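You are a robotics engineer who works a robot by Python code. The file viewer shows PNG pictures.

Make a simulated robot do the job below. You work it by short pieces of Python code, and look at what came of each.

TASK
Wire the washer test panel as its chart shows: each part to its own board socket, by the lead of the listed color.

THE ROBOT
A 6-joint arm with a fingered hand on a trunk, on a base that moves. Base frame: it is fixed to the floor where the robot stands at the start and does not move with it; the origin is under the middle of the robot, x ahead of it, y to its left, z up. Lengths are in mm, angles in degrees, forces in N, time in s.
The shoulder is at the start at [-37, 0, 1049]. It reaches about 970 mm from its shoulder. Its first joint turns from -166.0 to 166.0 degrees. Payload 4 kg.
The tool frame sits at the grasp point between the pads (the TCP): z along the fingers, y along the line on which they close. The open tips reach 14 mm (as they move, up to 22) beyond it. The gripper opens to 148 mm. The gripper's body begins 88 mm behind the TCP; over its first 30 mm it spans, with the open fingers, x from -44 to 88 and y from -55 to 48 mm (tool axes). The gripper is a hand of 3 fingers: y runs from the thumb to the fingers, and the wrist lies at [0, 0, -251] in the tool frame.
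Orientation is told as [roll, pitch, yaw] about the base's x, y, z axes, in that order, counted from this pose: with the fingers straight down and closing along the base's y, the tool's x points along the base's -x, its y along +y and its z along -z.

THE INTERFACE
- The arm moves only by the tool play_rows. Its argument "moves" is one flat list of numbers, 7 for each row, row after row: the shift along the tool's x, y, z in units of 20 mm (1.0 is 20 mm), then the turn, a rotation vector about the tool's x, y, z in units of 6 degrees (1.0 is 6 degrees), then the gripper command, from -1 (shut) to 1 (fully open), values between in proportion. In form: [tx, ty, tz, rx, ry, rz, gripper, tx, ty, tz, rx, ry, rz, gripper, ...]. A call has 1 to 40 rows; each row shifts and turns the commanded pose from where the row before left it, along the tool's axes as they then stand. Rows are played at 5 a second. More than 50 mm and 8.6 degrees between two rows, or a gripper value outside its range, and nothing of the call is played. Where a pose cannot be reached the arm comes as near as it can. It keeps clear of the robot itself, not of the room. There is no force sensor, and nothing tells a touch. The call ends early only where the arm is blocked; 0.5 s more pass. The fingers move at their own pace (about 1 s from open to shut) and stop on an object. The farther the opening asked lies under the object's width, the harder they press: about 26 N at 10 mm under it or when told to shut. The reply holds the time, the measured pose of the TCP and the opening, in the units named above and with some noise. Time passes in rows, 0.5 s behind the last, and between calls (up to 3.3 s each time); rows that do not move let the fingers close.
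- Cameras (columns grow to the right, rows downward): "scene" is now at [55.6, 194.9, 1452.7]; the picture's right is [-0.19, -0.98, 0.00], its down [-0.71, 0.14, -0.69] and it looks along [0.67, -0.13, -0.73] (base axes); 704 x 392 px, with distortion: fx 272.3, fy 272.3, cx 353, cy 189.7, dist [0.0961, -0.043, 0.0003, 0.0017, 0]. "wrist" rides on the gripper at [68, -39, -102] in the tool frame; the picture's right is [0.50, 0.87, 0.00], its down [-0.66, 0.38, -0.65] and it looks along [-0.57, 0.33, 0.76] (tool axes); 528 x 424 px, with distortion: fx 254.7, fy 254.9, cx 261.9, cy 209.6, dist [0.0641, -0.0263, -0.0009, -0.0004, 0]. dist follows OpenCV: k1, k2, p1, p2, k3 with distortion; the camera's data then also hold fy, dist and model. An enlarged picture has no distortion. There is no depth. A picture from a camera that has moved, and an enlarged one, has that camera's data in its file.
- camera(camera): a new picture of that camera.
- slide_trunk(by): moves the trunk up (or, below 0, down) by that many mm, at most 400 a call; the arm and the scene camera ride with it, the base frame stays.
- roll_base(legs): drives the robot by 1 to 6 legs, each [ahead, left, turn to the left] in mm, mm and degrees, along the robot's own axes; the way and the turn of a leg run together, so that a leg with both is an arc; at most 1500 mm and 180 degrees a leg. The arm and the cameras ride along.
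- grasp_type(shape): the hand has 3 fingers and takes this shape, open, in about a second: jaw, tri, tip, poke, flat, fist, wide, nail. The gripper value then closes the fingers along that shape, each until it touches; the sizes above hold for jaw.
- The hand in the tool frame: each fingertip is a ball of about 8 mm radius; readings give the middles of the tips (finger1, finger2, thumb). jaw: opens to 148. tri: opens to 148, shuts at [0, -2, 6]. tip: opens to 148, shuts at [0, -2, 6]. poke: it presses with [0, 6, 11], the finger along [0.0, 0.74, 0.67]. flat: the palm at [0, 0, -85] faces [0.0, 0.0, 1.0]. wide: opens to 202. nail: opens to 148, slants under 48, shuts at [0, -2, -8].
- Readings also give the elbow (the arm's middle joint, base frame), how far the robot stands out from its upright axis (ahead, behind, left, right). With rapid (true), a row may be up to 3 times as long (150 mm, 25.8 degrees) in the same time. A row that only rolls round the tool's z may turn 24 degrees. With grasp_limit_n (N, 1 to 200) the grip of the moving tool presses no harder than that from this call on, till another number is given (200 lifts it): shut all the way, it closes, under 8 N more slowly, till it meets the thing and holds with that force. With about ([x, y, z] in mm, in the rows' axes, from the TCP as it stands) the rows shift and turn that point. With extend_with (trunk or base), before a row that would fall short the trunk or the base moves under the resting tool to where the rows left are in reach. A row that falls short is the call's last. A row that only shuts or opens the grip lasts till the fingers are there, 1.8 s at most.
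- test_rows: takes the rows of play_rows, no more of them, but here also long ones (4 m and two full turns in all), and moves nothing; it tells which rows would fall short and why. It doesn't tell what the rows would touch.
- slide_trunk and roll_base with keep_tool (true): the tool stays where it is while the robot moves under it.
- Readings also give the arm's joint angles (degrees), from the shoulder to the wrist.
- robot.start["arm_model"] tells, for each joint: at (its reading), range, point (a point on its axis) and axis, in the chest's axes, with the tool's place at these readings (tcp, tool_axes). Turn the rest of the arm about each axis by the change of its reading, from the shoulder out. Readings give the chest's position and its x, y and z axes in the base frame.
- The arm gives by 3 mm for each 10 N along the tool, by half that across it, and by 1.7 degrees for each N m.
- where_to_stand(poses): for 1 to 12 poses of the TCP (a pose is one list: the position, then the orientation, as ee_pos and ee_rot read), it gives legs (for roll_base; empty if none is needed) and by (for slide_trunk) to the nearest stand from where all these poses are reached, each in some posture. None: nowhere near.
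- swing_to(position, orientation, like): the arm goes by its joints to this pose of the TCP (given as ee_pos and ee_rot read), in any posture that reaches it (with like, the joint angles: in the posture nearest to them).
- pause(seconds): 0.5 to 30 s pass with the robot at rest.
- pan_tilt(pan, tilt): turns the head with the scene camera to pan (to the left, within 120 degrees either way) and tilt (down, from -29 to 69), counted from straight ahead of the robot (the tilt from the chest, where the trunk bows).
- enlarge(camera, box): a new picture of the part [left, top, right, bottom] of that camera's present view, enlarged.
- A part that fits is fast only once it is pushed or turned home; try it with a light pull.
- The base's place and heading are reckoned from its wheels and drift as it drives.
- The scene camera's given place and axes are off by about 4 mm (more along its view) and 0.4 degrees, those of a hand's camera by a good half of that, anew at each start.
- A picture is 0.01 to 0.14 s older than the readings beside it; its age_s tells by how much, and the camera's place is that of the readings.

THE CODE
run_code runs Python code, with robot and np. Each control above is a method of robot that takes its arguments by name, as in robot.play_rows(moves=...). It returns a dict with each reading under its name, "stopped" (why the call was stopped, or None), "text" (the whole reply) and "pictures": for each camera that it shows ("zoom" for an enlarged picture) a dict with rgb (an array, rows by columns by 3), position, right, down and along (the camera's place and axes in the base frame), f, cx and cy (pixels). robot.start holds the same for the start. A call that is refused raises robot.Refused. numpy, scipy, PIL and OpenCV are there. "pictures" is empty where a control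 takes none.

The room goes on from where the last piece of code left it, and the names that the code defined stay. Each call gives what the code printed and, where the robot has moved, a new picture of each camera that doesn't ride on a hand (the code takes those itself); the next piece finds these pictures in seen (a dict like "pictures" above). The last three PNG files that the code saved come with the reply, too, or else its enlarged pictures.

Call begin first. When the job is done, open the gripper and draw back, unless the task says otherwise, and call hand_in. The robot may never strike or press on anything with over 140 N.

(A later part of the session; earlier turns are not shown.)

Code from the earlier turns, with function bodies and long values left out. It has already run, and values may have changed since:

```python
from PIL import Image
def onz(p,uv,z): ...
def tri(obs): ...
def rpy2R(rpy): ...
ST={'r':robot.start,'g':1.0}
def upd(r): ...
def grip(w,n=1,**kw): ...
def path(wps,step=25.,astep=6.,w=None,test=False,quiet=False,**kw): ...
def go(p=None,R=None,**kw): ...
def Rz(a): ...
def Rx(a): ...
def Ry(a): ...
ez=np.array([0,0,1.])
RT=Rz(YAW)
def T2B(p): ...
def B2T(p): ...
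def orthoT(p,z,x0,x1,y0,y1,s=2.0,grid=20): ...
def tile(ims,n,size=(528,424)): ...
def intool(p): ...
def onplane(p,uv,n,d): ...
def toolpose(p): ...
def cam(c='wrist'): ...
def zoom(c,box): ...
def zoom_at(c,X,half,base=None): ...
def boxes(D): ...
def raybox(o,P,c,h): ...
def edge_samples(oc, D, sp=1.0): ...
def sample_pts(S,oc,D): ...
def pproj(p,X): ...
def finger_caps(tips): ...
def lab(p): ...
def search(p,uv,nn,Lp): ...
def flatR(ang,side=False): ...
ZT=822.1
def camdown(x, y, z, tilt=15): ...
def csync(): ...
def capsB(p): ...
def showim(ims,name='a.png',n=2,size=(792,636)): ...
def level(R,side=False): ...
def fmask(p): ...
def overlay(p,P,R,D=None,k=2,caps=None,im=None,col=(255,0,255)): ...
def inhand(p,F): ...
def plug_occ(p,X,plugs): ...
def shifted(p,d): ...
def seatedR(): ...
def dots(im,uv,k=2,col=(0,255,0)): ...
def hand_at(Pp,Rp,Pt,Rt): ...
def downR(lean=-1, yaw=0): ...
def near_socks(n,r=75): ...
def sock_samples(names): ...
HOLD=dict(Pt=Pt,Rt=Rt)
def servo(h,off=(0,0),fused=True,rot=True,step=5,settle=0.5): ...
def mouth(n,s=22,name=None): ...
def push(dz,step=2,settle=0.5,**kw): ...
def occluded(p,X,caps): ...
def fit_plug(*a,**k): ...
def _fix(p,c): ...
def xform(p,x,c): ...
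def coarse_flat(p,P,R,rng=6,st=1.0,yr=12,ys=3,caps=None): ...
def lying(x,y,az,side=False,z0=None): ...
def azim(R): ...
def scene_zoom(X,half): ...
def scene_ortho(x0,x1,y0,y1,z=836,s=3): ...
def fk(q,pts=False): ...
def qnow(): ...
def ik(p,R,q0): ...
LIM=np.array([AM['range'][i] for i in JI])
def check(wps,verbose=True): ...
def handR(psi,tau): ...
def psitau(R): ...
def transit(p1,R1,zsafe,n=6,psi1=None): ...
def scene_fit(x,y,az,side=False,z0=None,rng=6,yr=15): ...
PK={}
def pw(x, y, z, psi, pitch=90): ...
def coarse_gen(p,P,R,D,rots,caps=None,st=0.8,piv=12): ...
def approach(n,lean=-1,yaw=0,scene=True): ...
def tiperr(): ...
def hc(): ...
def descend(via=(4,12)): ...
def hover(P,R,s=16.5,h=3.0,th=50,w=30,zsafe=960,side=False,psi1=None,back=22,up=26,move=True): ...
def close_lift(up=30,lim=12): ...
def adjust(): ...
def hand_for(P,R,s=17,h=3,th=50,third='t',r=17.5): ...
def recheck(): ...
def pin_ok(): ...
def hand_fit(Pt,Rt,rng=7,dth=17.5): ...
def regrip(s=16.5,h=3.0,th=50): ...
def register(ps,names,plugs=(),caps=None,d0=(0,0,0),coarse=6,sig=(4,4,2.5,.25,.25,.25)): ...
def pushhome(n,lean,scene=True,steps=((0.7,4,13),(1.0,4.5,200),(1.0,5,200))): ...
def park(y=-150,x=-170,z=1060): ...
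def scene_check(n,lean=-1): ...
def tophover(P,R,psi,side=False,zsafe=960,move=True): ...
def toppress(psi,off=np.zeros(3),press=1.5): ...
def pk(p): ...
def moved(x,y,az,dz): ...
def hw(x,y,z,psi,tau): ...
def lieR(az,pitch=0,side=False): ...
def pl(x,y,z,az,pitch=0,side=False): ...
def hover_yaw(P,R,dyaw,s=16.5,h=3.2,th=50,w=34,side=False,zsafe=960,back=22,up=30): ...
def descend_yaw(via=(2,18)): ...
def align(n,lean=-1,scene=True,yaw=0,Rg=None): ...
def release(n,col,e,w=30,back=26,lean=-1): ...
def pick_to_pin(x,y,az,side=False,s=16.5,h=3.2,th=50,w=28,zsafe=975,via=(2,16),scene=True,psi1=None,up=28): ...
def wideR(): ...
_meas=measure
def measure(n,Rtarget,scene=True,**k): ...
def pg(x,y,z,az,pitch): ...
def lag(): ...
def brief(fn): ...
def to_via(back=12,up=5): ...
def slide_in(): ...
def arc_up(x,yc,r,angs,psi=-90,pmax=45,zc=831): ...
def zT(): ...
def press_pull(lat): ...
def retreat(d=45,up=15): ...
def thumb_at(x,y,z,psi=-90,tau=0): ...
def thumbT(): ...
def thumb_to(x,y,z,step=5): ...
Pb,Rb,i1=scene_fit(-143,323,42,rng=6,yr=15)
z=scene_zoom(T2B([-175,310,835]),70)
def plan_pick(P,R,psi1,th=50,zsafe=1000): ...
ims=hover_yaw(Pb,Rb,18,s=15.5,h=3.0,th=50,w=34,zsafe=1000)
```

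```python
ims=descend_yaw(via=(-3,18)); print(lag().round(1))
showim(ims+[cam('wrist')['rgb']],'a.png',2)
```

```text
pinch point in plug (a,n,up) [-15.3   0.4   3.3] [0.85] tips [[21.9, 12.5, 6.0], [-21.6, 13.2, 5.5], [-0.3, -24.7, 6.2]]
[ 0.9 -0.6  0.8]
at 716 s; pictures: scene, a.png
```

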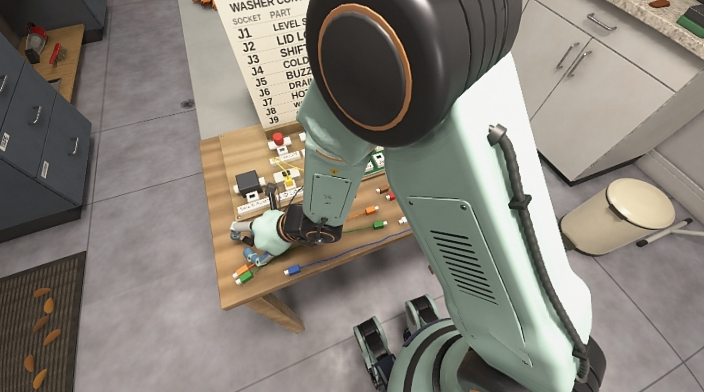

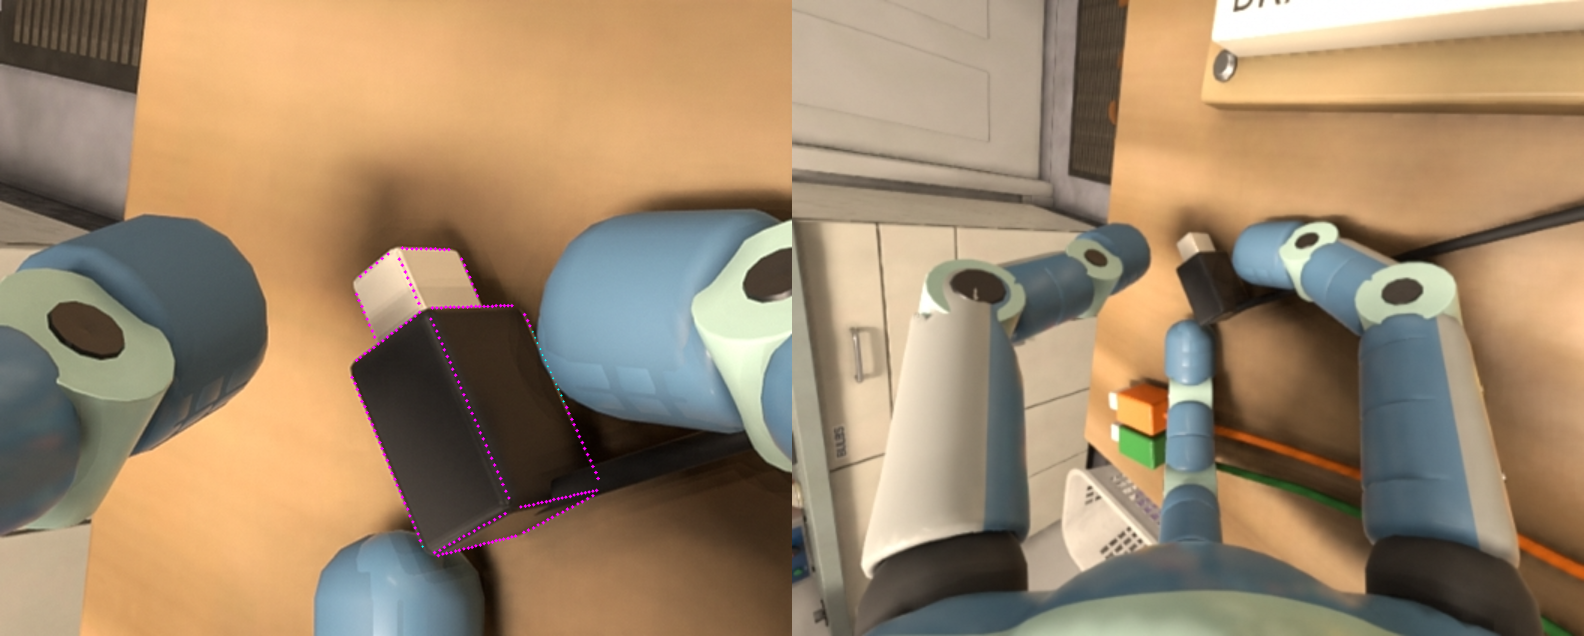

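```python
grip(24,2,grasp_limit_n=6); r=grip(16,4); print(r['gripper_width'],r['fingertips'])
z=zoom('wrist',[185,105,345,233])
showim([z['rgb'],cam('wrist')['rgb']],'a.png',2)
```

```text
19.6 [[12.9, 5.3, 4.1], [-12.7, 6.2, 4.6], [0.0, -12.4, 3.0]]
at 719 s; pictures: scene, a.png
```

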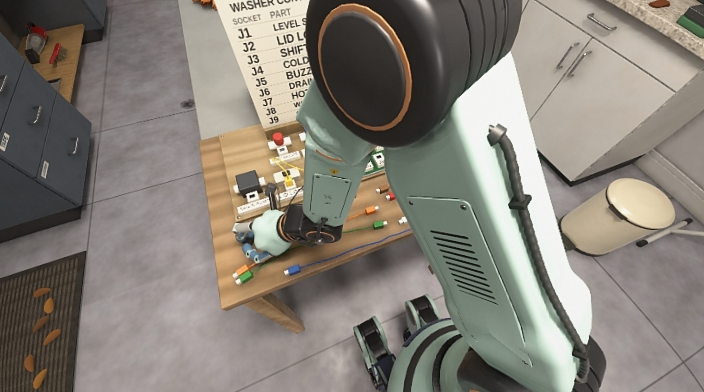

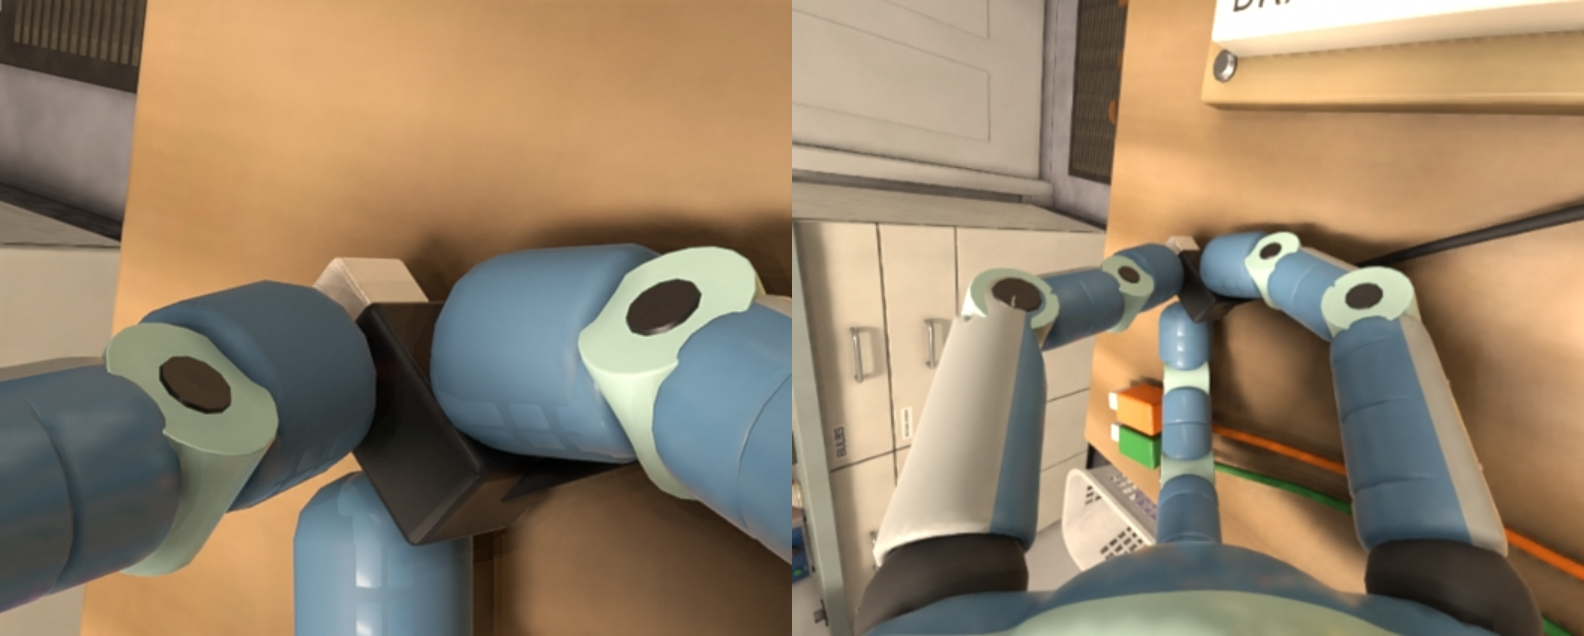

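```python
Rl=ST['cR']@PK['Rt']; Rq=Rz(18)@level(Rl)
hp,hR=hand_for(np.zeros(3),Rq,s=15.5,h=3.0,th=50)
PK['Pt'],PK['Rt']=hR.T@(-hp),hR.T@Rq
ims=close_lift(25)
showim(ims+[cam('wrist')['rgb']],'a.png',2)
```

```text
closed 18.6 [[12.2, 3.6, 4.9], [-13.2, 5.2, 3.0], [-0.4, -8.6, 2.0]]
in hand [-1.8 -1.2 20.6] theta 52.9 a [ 0.  -0.6  0.8] n [-1.  0.  0.] [0.87] [104] 
  tips in plug [[-16.4, -13.8, 5.6], [-17.2, 10.5, 4.9], [-10.6, -2.0, 15.9]]
at 723 s; pictures: scene, a.png
```

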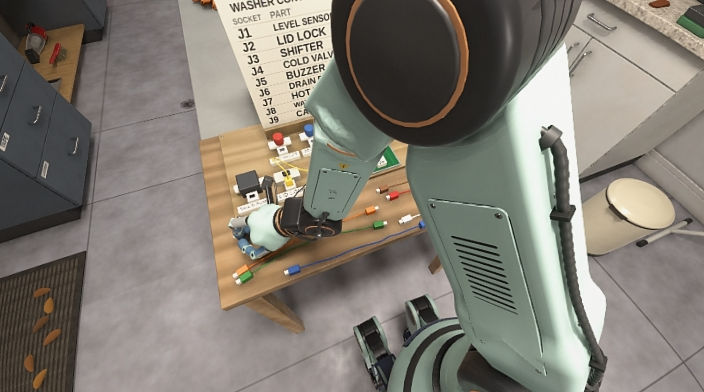

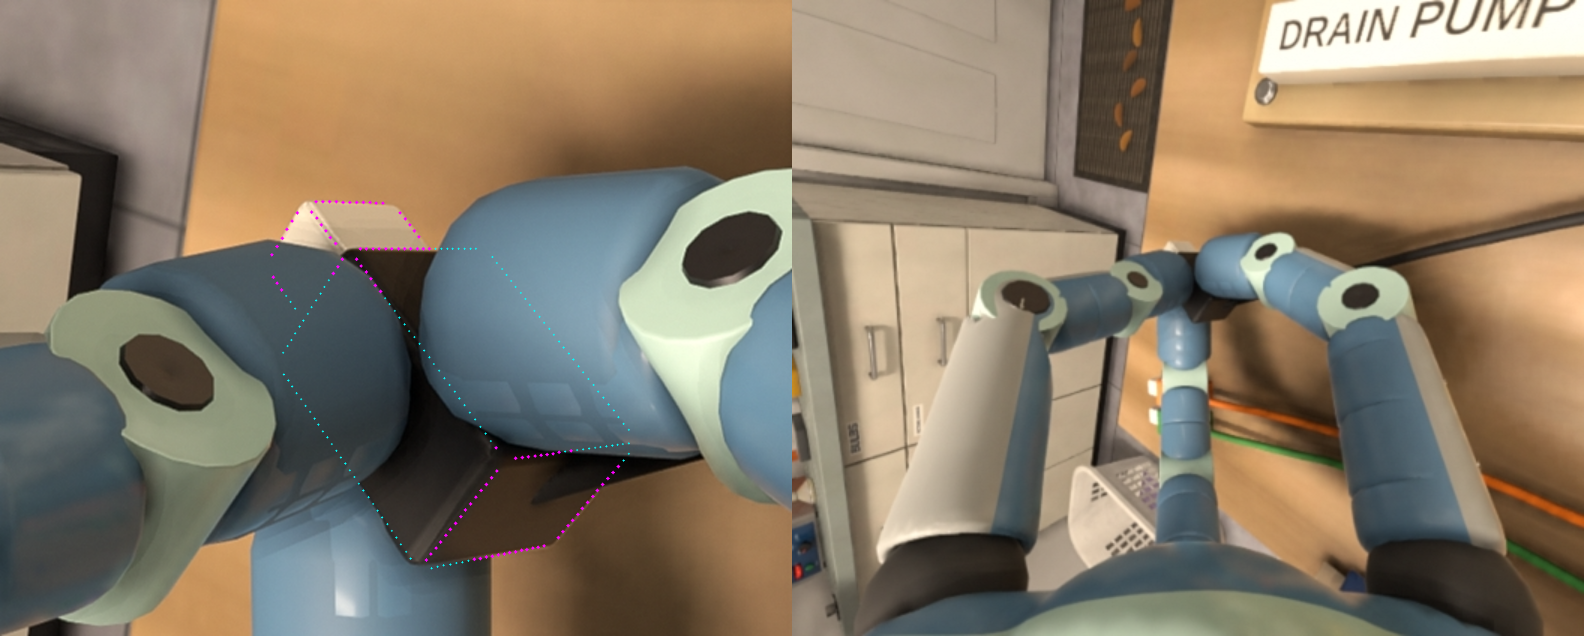

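```python
wps=[pw(-140,325,890,72,10),pw(-125,322,935,88,40),pw(-70,322,945,90,60),pw(-45,315,940,90,85),pw(-50.2,283,915,90,90),pw(-50.2,280.5,900,90,90)]
if check(wps):
    path(wps,step=12,astep=5,quiet=True); upd(robot.pause(seconds=0.5))
    ims=hand_fit(HOLD['Pt'],HOLD['Rt'])
    w=cam('wrist')
    print(brief(measure)); print(brief(_meas)[:1500])
    showim(ims+[w['rgb']],'a.png',2)
```

```text
check True min [-44.  13.  44. -32.  27.  47.] max [-23.  51. 128.  92. 102. 141.] end [-43.  51.  54. -32.  96. 141.]
in hand [-1.8 -1.5 19.7] theta 56.5 a [ 0.  -0.6  0.8] n [-1.  0.  0.] [0.81] [109] 
  tips in plug [[-15.9, -13.9, 3.6], [-17.7, 10.4, 5.7], [-12.3, -2.7, 15.6]]
_meas n, Rtarget <build_tup> 'scene' scene <build_map> k <dict_merg> () <unpack_se> =>P, R; HOLD 'last' [] =>L; scene <pop_jump_> L 'z' [] 'position' [] P - =>vr, vr; np linalg norm vr () /= =>vr; np clip HOLD get 'bias' 1.6 () 1.4 HOLD 'Pt' [] 0 [] 1.4 + * - 0 3.5 () =>d, P; vr, d * + L 'P' =>; print '   corrected rel' L 'P' [] SOCK n [] - RT @ 'd' round d 2 () () L 'P' [] R <build_tup> <return_va>
<make_cell> <make_cell> SOCK n [] =>c; cam () =>b; HOLD 'Pt' [] HOLD 'Rt' [] =>Rt, Pt; n ST 'sock' =>; b 'tp' [] b 'tR' [] Pt, Rt None None <build_sli> 0 <build_tup> [] 4 * - @ + =>ctr; zoom_at 'wrist' ctr 58 b () =>zz; zoom 'wrist' <build_lis> (130, 0, 400, 217) <list_exte> () =>zw; capsB zz () =>caps; zw, zz <build_lis> =>ps; near_socks n, rad () =>ns; proj b ns <get_iter> m <build_lis> <get_iter> <for_iter> =>m; SOCK m [] <list_appe> <jump_back> <end_for> =>m; () =>uv; np array ns <get_iter> m <build_lis> <get_iter> <for_iter> =>m; SOCK m [] b 'position' [] - b 'along' [] @ <list_appe> <jump_back> <end_for> =>m; () =>dep; uv None None <build_sli> 0 <build_tup> [] 395 <compare_o> uv None None <build_sli>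 0 <build_tup> [] 520 <compare_o> & uv None None <build_sli> 1 <build_tup> [] 5 <compare_o> & uv None None <build_sli> 1 <build_tup> [] 190 <compare_o> & dep 20 <compare_o> & any () <pop_jump_> ps append zoom 'wrist' <build_lis> (300, 10, 528, 193) <list_exte> () () uv None None <build_sli> 0 <build_tup> [] 135 <compare_o> uv None None <build_sli> 0 <build_tup> [] 8 <compare_o> & uv None None <build_sli> 1 <build_tup> [] 5 <compare_o> & uv None None <build_sli> 1 <build_tup> [] 190 <compare_o> & dep 20 <compare_o> & any () <pop_jump_> ps append zoom 'wrist' <build_lis> (0, 10, 228, 193) <list_exte> () () fit_plug zz <build_lis> zz 'tp' [] zz 'tR' [] Pt @ + zz 'tR' [] Rt @ sig, ranges caps <build_lis> ('sig', 'ranges', 'caps') () =>F; register ps ns F 'P' [] F 'R' [] <build_t
at 729 s; pictures: scene, a.png
```

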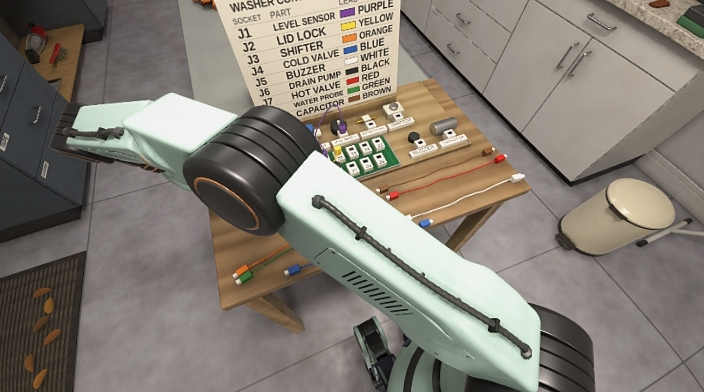

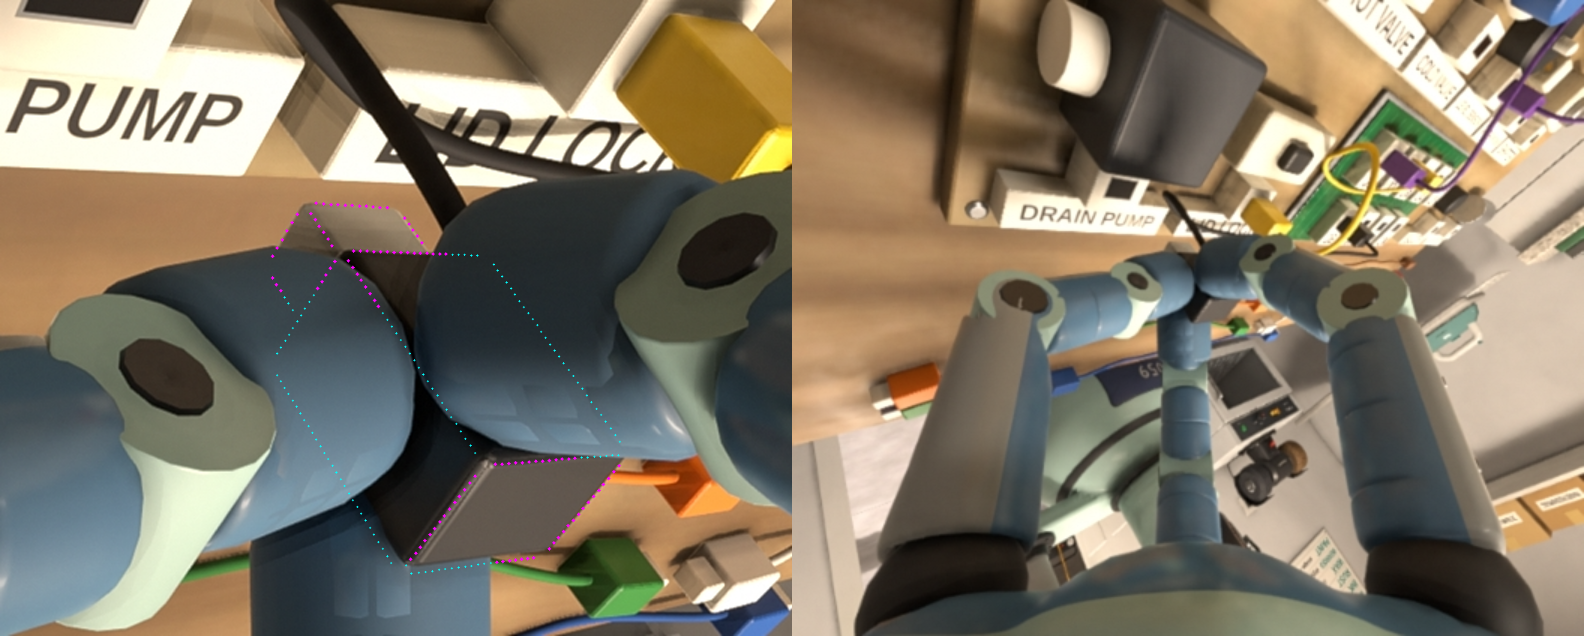

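```python
za=zoom('wrist',[130,0,400,217])
p0=ST['cp'].copy()
go(p0+RT@np.array([-45,10,25.]),None,step=12,quiet=True); upd(robot.pause(seconds=0.6))
zb=zoom_at('wrist',T2B([-25,280,865]),100)
Image.fromarray(np.hstack([np.array(Image.fromarray(q['rgb']).resize((q['rgb'].shape[1]*3//2,q['rgb'].shape[0]*3//2))) [:630] for q in (za,zb)])).save('a.png')
print(za['rgb'].shape,zb['rgb'].shape)
```

```text
(425, 528, 3) (425, 528, 3)
at 731 s; pictures: scene, a.png
```

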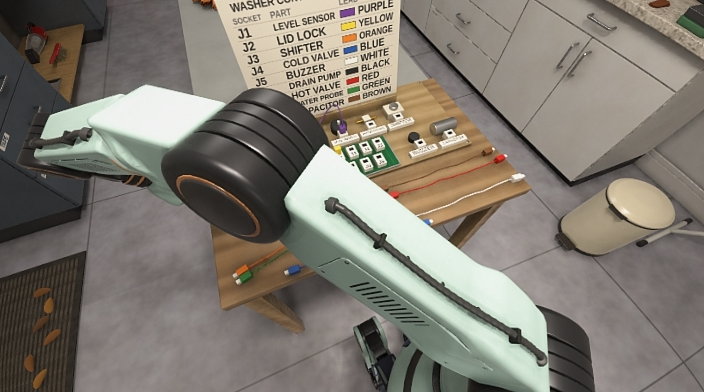

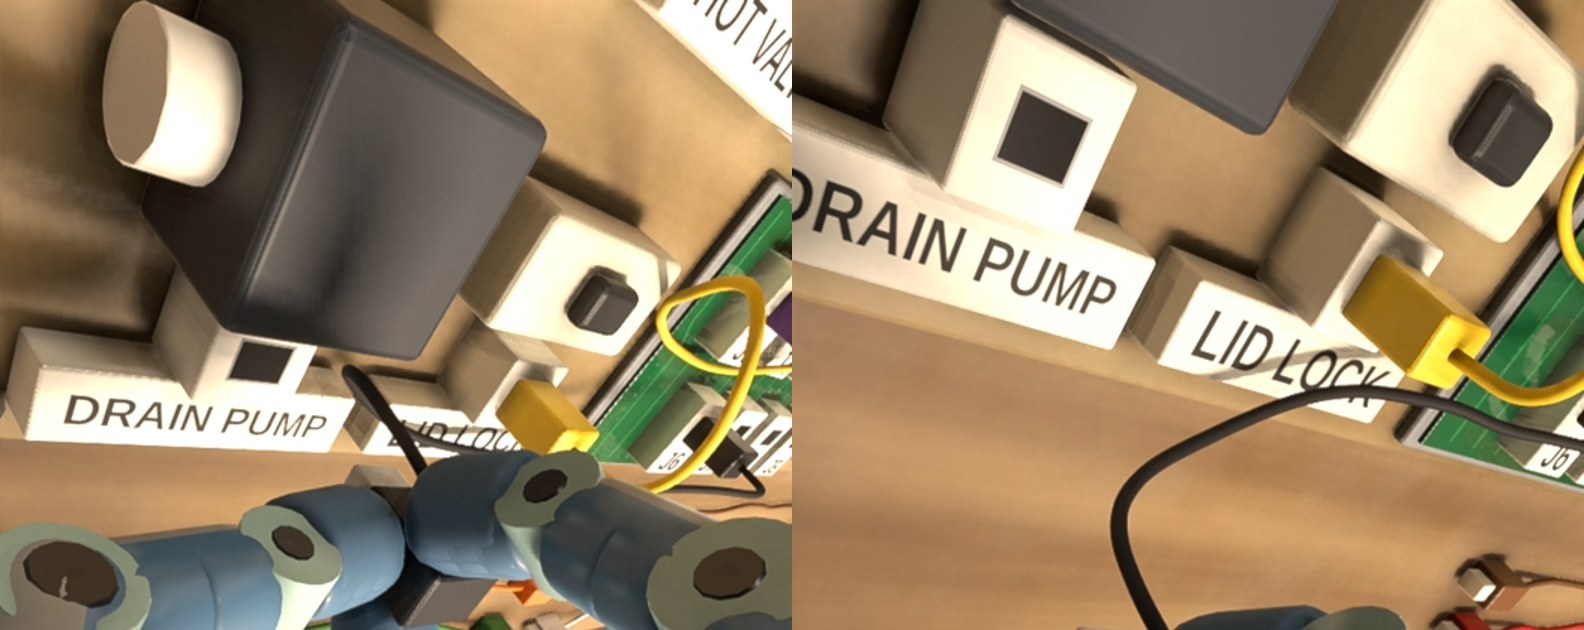

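```python
A=B2T(tri([(za,(414/1.5,357/1.5)),(zb,(468/1.5,131/1.5))])[0]); M=B2T(tri([(za,(280/1.5,384/1.5)),(zb,(273/1.5,187/1.5))])[0])
print(A,M)
for uv in ((414,357),(229,330),(545,131),(348,30)): print(B2T(onz(za,np.array(uv)/1.5,A[2])))
for uv in ((295,346),(280,384),(226,380),(241,340),(192,399),(298,399)): print('m',B2T(onz(za,np.array(uv)/1.5,M[2])))
for uv in ((1024-792,88),(1091-792,122),(1065-792,187),(997-792,158),(1137-792,84),(1079-792,230),(945-792,189),(1004-792,17)): print('mb',B2T(onz(zb,np.array(uv)/1.5,M[2])))
```

```text
[-35.2 260.5 870.3] [-56.3 276.8 854.5]
[-35.1 261.1 870.3]
[-36.  306.7 870.3]
[ 11.9 261.6 870.3]
[ 10.9 307.2 870.3]
m [-46.3 278.2 854.5]
m [-56.2 277.4 854.5]
m [-56.7 291.2 854.5]
m [-46.9 291.6 854.5]
m [-62.3 297.2 854.5]
m [-59.6 270.5 854.5]
mb [-46.6 289.8 854.5]
mb [-46.7 276.6 854.5]
mb [-56.3 276.2 854.5]
mb [-56.3 289.8 854.5]
mb [-39.5 271.6 854.5]
mb [-61.4 270.  854.5]
mb [-62.8 296.2 854.5]
mb [-40.1 296.8 854.5]
at 731 s; pictures: none, as the robot has not moved
```

```python
def rollR(az,pitch,roll): return RT@Rz(az)@Ry(pitch)@Rx(roll)
def heights(Rp_,tips=None):
    tips=np.array(ST['r']['fingertips']) if tips is None else tips
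    hp,hR=hand_at(np.zeros(3),Rp_,HOLD['Pt'],HOLD['Rt'])
    c=[Rp_@np.array([a,n,u]) for a in (0,-23.55) for n in (-6.85,6.85) for u in (-8.5,8.5)]+[Rp_@np.array([8.86,n,u]) for n in (-3.9,3.9) for u in (-5.5,5.5)]
    zmin=min(q[2] for q in c)
    caps=finger_caps(tips)
    hs=[[round((hp+hR@caps[3*f+k][0])[2]-caps[3*f+k][2]-zmin,1) for k in range(3)] for f in range(3)]
    return zmin,hs,psitau(hR),(RT.T@-hR[:,2]).round(2)
for pitch in (10,20,30):
    for roll in (-50,-60,-70):
        print(pitch,roll,heights(rollR(95,pitch,roll)))
```

```text
10 -50 (np.float64(-10.548373454393756), [[np.float64(16.6), np.float64(27.8), np.float64(49.1)], [np.float64(-0.2), np.float64(-4.5), np.float64(-6.5)], [np.float64(14.5), np.float64(29.9), np.float64(53.4)]], (np.float64(-253.50442948928128), np.float64(-51.50394072897887)), array([-0.3, -0.8,  0.5]))
10 -60 (np.float64(-10.027582394176122), [[np.float64(16.9), np.float64(29.3), np.float64(51.3)], [np.float64(-2.2), np.float64(-7.7), np.float64(-12.6)], [np.float64(12.1), np.float64(24.9), np.float64(43.6)]], (np.float64(-248.91717308906647), np.float64(-53.50119220728111)), array([-0.4, -0.8,  0.5]))
10 -70 (np.float64(-9.20210831711297), [[np.float64(16.6), np.float64(29.8), np.float64(51.9)], [np.float64(-4.3), np.float64(-10.9), np.float64(-18.3)], [np.float64(9.1), np.float64(18.9), np.float64(32.4)]], (np.float64(-241.40831475713588), np.float64(-54.35295046286996)), array([-0.4, -0.8,  0.4]))
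20 -50 (np.float64(-10.065140801409692), [[np.float64(18.2), np.float64(31.8), np.float64(57.3)], [np.float64(2.4), np.float64(1.1), np.float64(4.4)], [np.float64(15.3), np.float64(31.4), np.float64(55.0)]], (np.float64(-244.12036496387339), np.float64(-35.833484236684036)), array([-0.3, -0.7,  0.7]))
20 -60 (np.float64(-9.568207755583321), [[np.float64(18.5), np.float64(33.3), np.float64(59.4)], [np.float64(0.5), np.float64(-2.0), np.float64(-1.4)], [np.float64(13.0), np.float64(26.7), np.float64(45.7)]], (np.float64(-236.45457421047354), np.float64(-33.093746045244295)), array([-0.4, -0.7,  0.6]))
20 -70 (np.float64(-8.780549558850291), [[np.float64(18.2), np.float64(33.8), np.float64(60.0)], [np.float64(-1.5), np.float64(-5.0), np.float64(-6.8)], [np.float64(10.1), np.float64(21.0), np.float64(34.9)]], (np.float64(-225.40925176599364), np.float64(-24.08279153970644)), array([-0.4, -0.8,  0.5]))
30 -50 (np.float64(-10.079001593604165), [[np.float64(19.8), np.float64(35.4), np.float64(64.3)], [np.float64(5.4), np.float64(7.3), np.float64(15.7)], [np.float64(16.0), np.float64(32.6), np.float64(55.4)]], (np.float64(-236.27949776962691), np.float64(-20.054700318000936)), array([-0.3, -0.6,  0.8]))
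30 -60 (np.float64(-9.736569860407206), [[np.float64(20.2), np.float64(36.9), np.float64(66.3)], [np.float64(3.8), np.float64(4.5), np.float64(10.5)], [np.float64(14.0), np.float64(28.3), np.float64(46.9)]], (np.float64(-226.93457164616404), np.float64(-13.491494982953725)), array([-0.4, -0.6,  0.7]))
30 -70 (np.float64(-9.232900687255688), [[np.float64(20.1), np.float64(37.6), np.float64(67.1)], [np.float64(2.1), np.float64(2.0), np.float64(5.7)], [np.float64(11.6), np.float64(23.3), np.float64(37.2)]], (np.float64(-214.9904857109264), np.float64(-0.5155022370763805)), array([-0.5, -0.7,  0.6]))
at 731 s; pictures: none, as the robot has not moved
```

```python
def pr(x,y,z,az,pitch,roll): return hand_at(T2B([x,y,z]),rollR(az,pitch,roll),HOLD['Pt'],HOLD['Rt'])
csync()
zf=ZT+9.7-2+3.5
wps=[pw(-135,315,930,95,60),pr(-155,335,900,102,35,-25),pr(-158,335,865,102,30,-60),pr(-158,335,zf+8,102,30,-60),pr(-158,335,zf,102,30,-60)]
if check(wps):
    path(wps[:3],step=12,astep=5,quiet=True); path(wps[3:4],step=6,quiet=True); upd(robot.pause(seconds=0.5))
    print(lag().round(1))
    zs=scene_zoom(T2B([-158,325,840]),45)
    showim([zs['rgb'],cam('wrist')['rgb']],'a.png',2,(704,500))
```

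```text
check True min [-45.  12.  73. -24.  15. -75.] max [-28.  36. 136. 139.  84. 143.] end [-28.  22. 136. 139.  34. -75.]
[ 0.2 -0.1 -1.6]
at 738 s; pictures: scene, a.png
```

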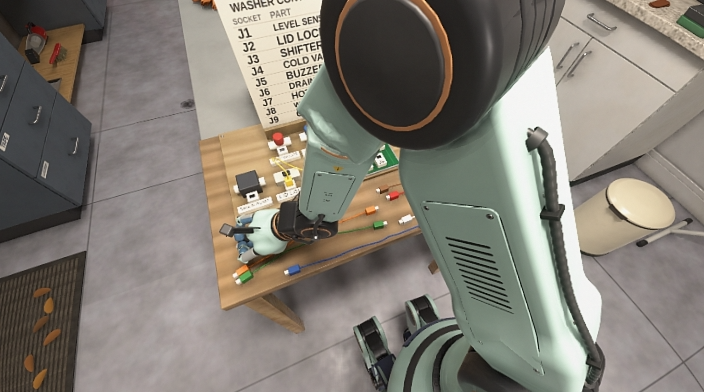

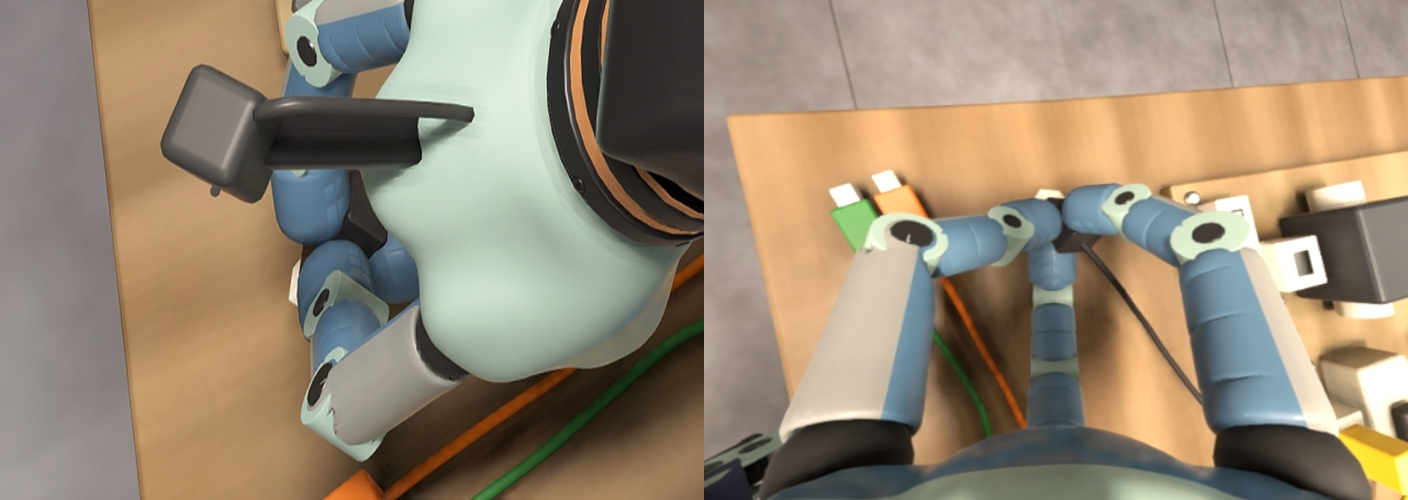

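```python
go(ST['cp']-7*ez,None,step=3,quiet=True); upd(robot.pause(seconds=0.5)); print(lag().round(1))
grip(20,3); 
w1=zoom('wrist',[185,105,345,233])
grip(28,3); print(lag().round(1))
w2=zoom('wrist',[185,105,345,233])
showim([w1['rgb'],w2['rgb']],'a.png',2,(660,530))
```

```text
[ 0.5 -1.  -1.3]
[ 0.5 -1.  -1.2]
at 742 s; pictures: scene, a.png
```

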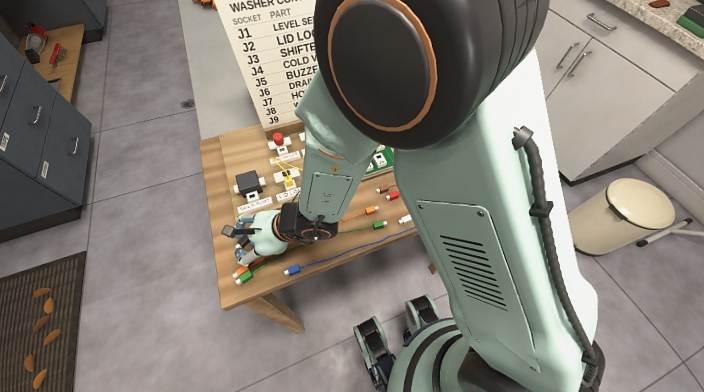

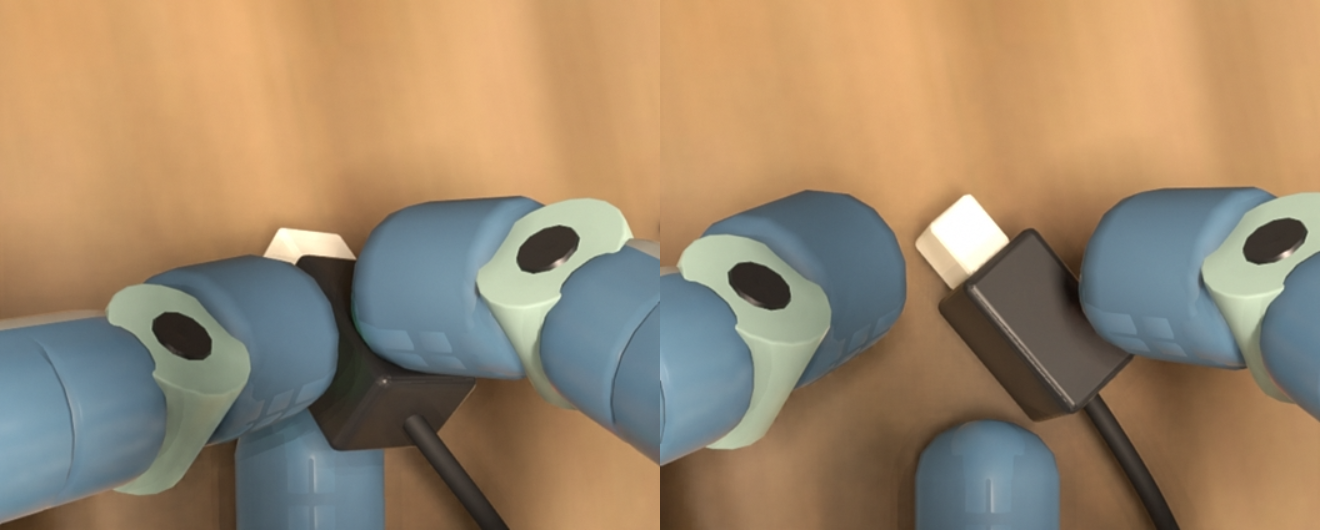

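```python
z=zoom('wrist',[185,105,345,233]); uv=np.array([(1015-660)/1.25,(262)/1.247]); 
Pest=onz(z,uv,ZT+13.7-2); print(B2T(Pest))
go(ST['cp']+RT@np.array([-6,-4,0.])+2*ez,None,step=4,quiet=True); go(ST['cp']+45*ez,None,step=12,quiet=True)
PT=B2T(Pest)
P,R=lying(PT[0]-1,PT[1]+2,100,True)
hp,hR=hand_for(P,level(R,True),s=16.5,h=4.6,th=50); print(psitau(hR))
ims=hover(P,R,s=16.5,h=4.6,th=50,w=34,side=True,zsafe=900,move='short')
showim(ims,'a.png',2)
```

```text
[-151.1  337.5  833.8]
(np.float64(-260.0), np.float64(-50.00000000000001))
hover fit [-155.3  340.7  829.8] 120.2 [0.65] [191] vs prior [-3.2  1.2  0.9] tips [[21.2, 13.6, 6.3], [-22.2, 13.1, 7.0], [0.2, -24.8, 5.1]]
at 747 s; pictures: scene, a.png
```

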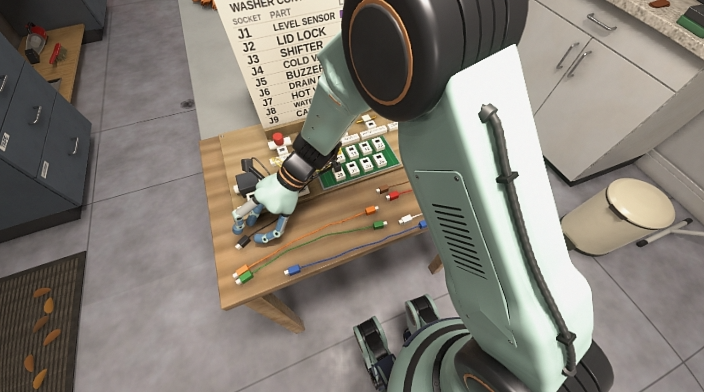

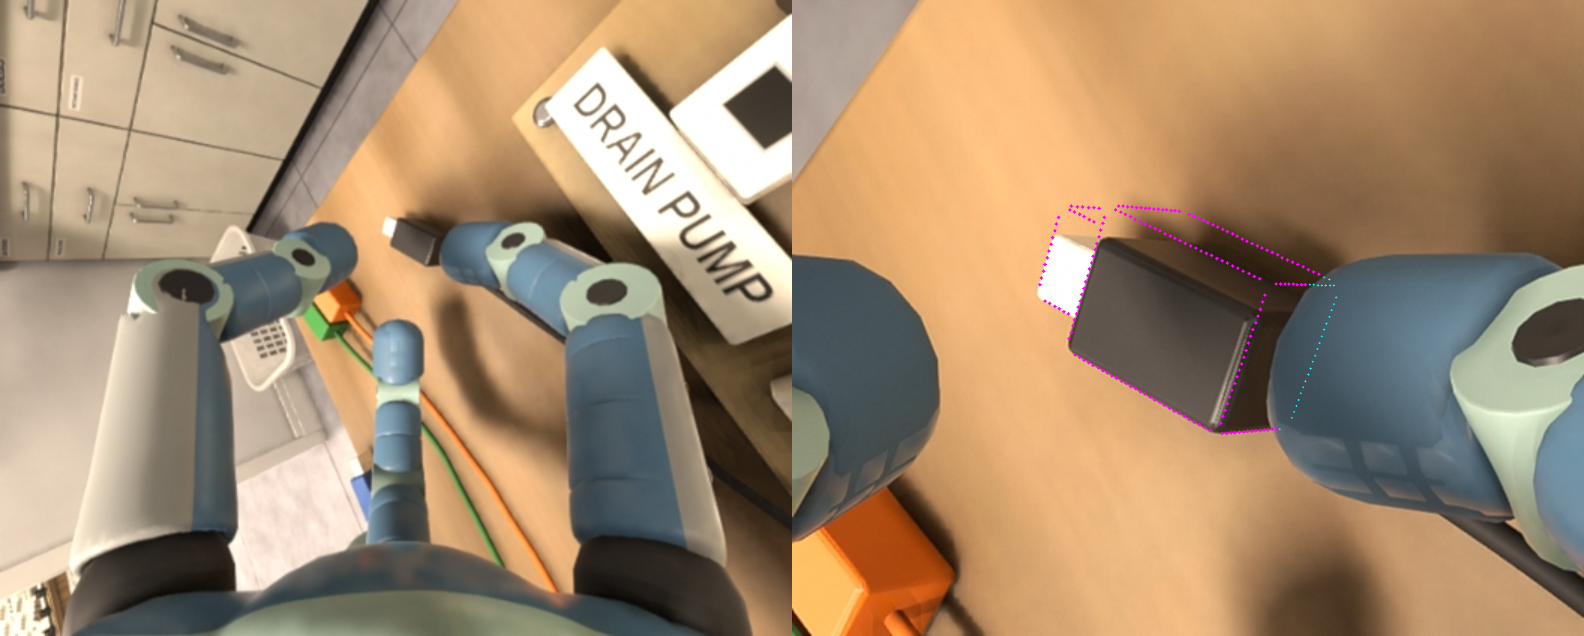

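```python
out=[]
for sd in (False,True):
    P,R,im=scene_fit(-153,335,120,side=sd,rng=7,yr=12); out.append(im)
ims=hover(*lying(-156,340,120,False),s=16.5,h=3.2,th=50,w=34,side=False,move=False)
showim(out+ims[1:],'a.png',3,(528,380))
```

```text
scene fit [-153.4  335.   830.6] 119.8 [0.72]
scene fit [-153.1  335.1  829. ] 119.1 [0.43]
hover fit [-157.7  340.6  826.9] 120.0 [0.82] [176] vs prior [-1.7  0.6 -3.7] tips [[21.2, 13.6, 6.3], [-22.2, 13.1, 7.0], [0.2, -24.8, 5.1]]
at 747 s; pictures: scene, a.png
```

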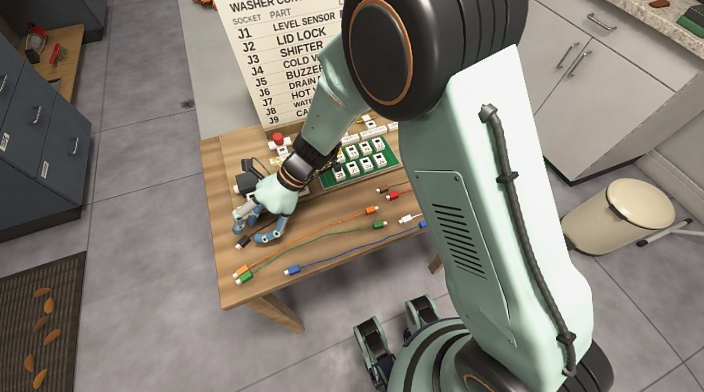

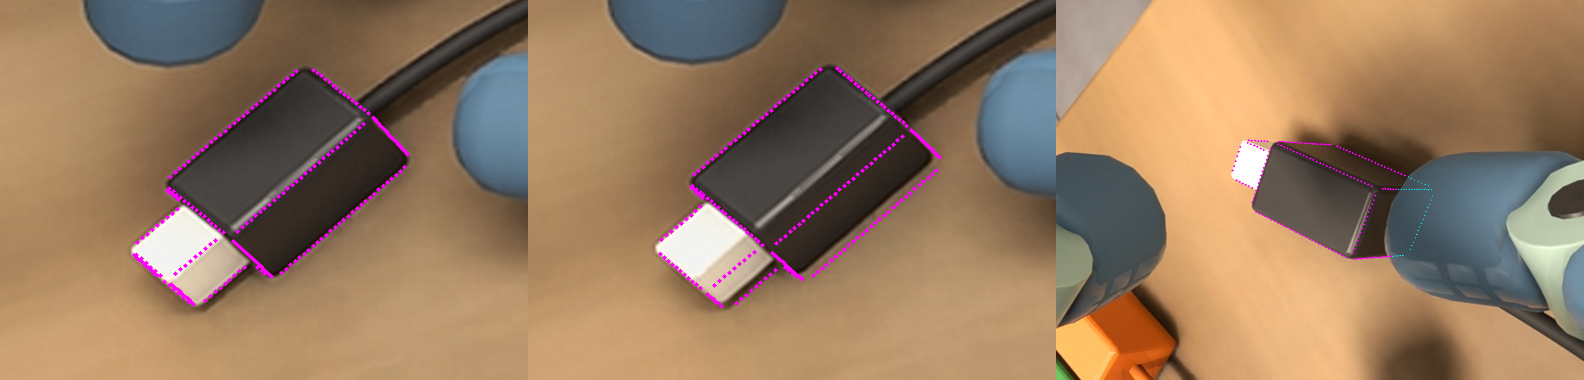

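```python
def tipT(i): return B2T(np.array(ST['r']['ee_pos'])+rpy2R(ST['r']['ee_rot'])@np.array(ST['r']['fingertips'][i]))
def tip_to(i,p,step=5):
    d=np.array(p)-tipT(i); go(ST['cp']+RT@d,None,step=step,quiet=True); upd(robot.pause(seconds=0.5)); print('tip',tipT(i).round(1),lag().round(1))
csync(); go(ST['cp']+25*ez,None,step=12,quiet=True); grip(56,3)
a=np.array([np.cos(np.radians(120)),np.sin(np.radians(120)),0]); rgt=np.array([a[1],-a[0],0])
C=np.array([-156.7,340.3,820.])-11*a
Rh=handR(-240,-25)
st=C+rgt*(6.85+8+4)+np.array([0,0,14.])
p=T2B(st+[0,0,30])-Rh@np.array(ST['r']['fingertips'][0])
if check([(p,Rh)]):
    go(p,Rh,step=12,quiet=True); upd(robot.pause(seconds=0.5))
    tip_to(0,st,5)
    z=zoom_at('wrist',T2B(C+[0,0,8]),60); F=fit_plug([z],*lying(-156.7,340.3,120,False,828.5),sig=(3,3,2.5,1,1,3),ranges=(3,2,1.5,1,0.7,0.5),caps=[capsB(z)])
    print(B2T(F['P']),azim(F['R']),F['inl'])
    showim([overlay(z,F['P'],F['R']),scene_zoom(T2B(C),45)['rgb']],'a.png',2,(660,480))
```

```text
check True min [-31.  24. 105.  29.  45.  48.] max [-20.  25. 112.  56.  47.  69.] end [-31.  25. 105.  29.  45.  69.]
tip [-133.9  342.   831.6] [ 2.   0.3 -0.3]
[-158.6  338.1  837.1] 120.21511955983316 [0.43]
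at 754 s; pictures: scene, a.png
```

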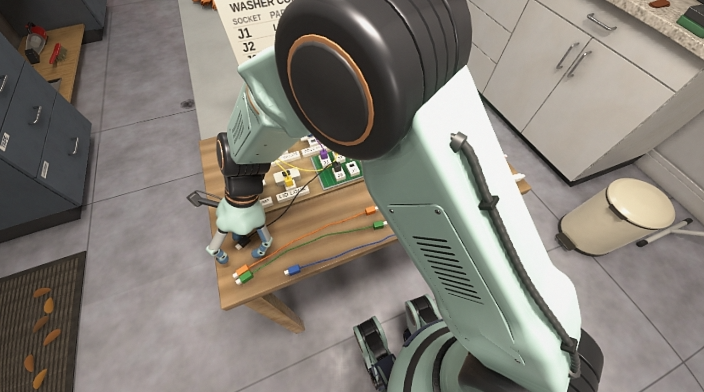

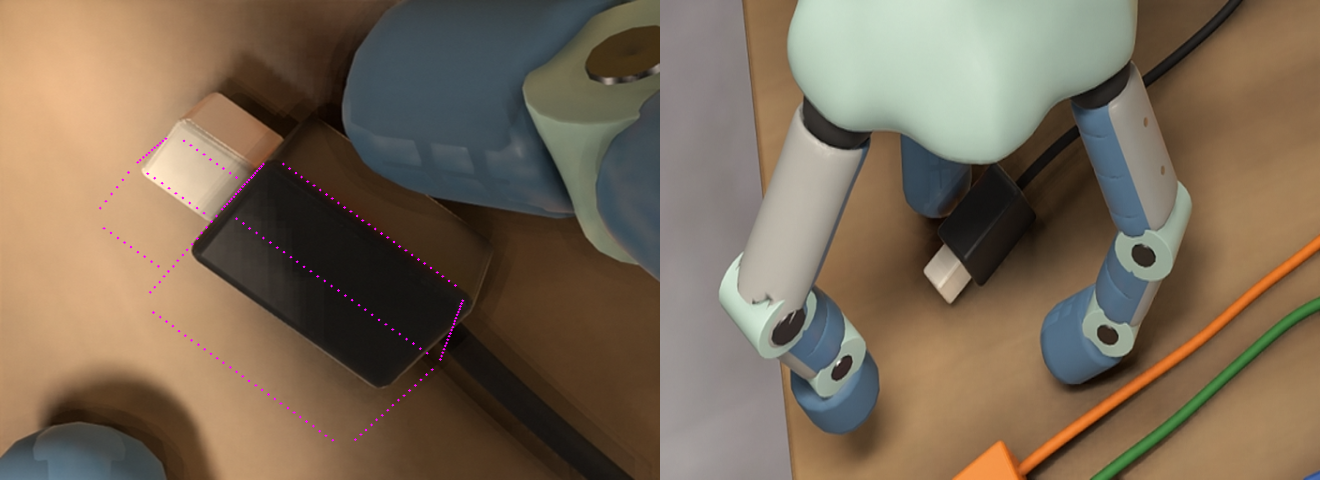

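```python
z=zoom_at('wrist',T2B(C+[0,0,8]),60); caps=capsB(z)
P1,R1=coarse_flat(z,*lying(-156.7,340.3,120,False,828.5),rng=10,yr=12,ys=3,caps=caps)
F=fit_plug([z],P1,R1,sig=(3,3,2.5,1,1,3),ranges=(2,1.5,1,0.7,0.5),caps=[caps])
PT=B2T(F['P']); az=azim(F['R']); print(PT,az,F['inl'])
a=np.array([np.cos(np.radians(az)),np.sin(np.radians(az)),0]); rgt=np.array([a[1],-a[0],0])
d=tipT(0)-PT; print('tip rel',d@a,d@rgt,d[2]+8.5)
Image.fromarray(overlay(z,F['P'],F['R'])).resize((660,530)).save('a.png')
```

```text
[-156.   339.7  829. ] 120.15091476965371 [0.82]
tip rel -9.115296543094324 20.200577322560697 11.171473216138452
at 754 s; pictures: a.png
```

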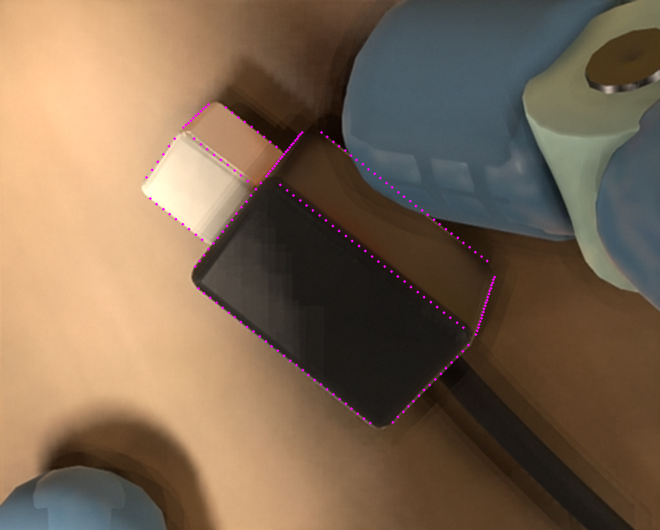

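```python
def rel(s,lat,h): return PT-a*s+rgt*lat+np.array([0,0,h-8.5])
tip_to(0,rel(10.5,17,14),2)
c=ST['cp'].copy()
path([(c+RT@(-rgt*8+[0,0,5.5]),ST['cR']),(c+RT@(-rgt*17+[0,0,9.5]),ST['cR'])],step=1.6,quiet=True); upd(robot.pause(seconds=0.5))
z=zoom_at('wrist',T2B(PT-11*a-12*rgt),70)
showim([z['rgb'],scene_zoom(T2B(C),45)['rgb']],'a.png',2,(660,480))
```

```text
tip [-136.1  338.9  834.6] [ 1.9 -0.  -0.2]
at 759 s; pictures: scene, a.png
```

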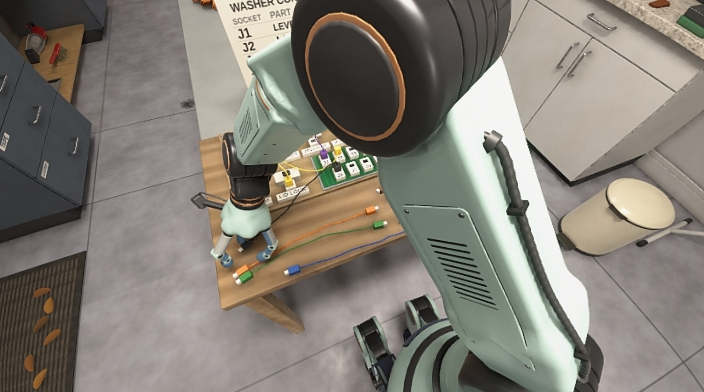

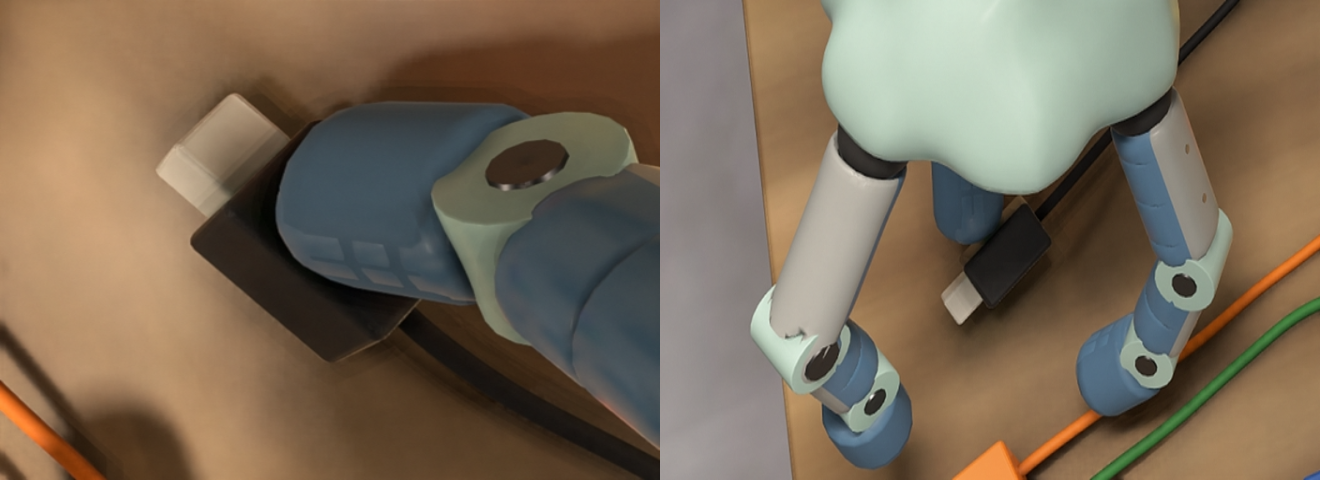

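```python
go(ST['cp']+RT@(-rgt*7+[0,0,0.5]),None,step=1.5,quiet=True); upd(robot.pause(seconds=0.5))
z=zoom_at('wrist',T2B(PT-11*a-14*rgt),70)
showim([z['rgb'],scene_zoom(T2B(C),45)['rgb']],'a.png',2,(660,480))
```

```text
at 761 s; pictures: scene, a.png
```

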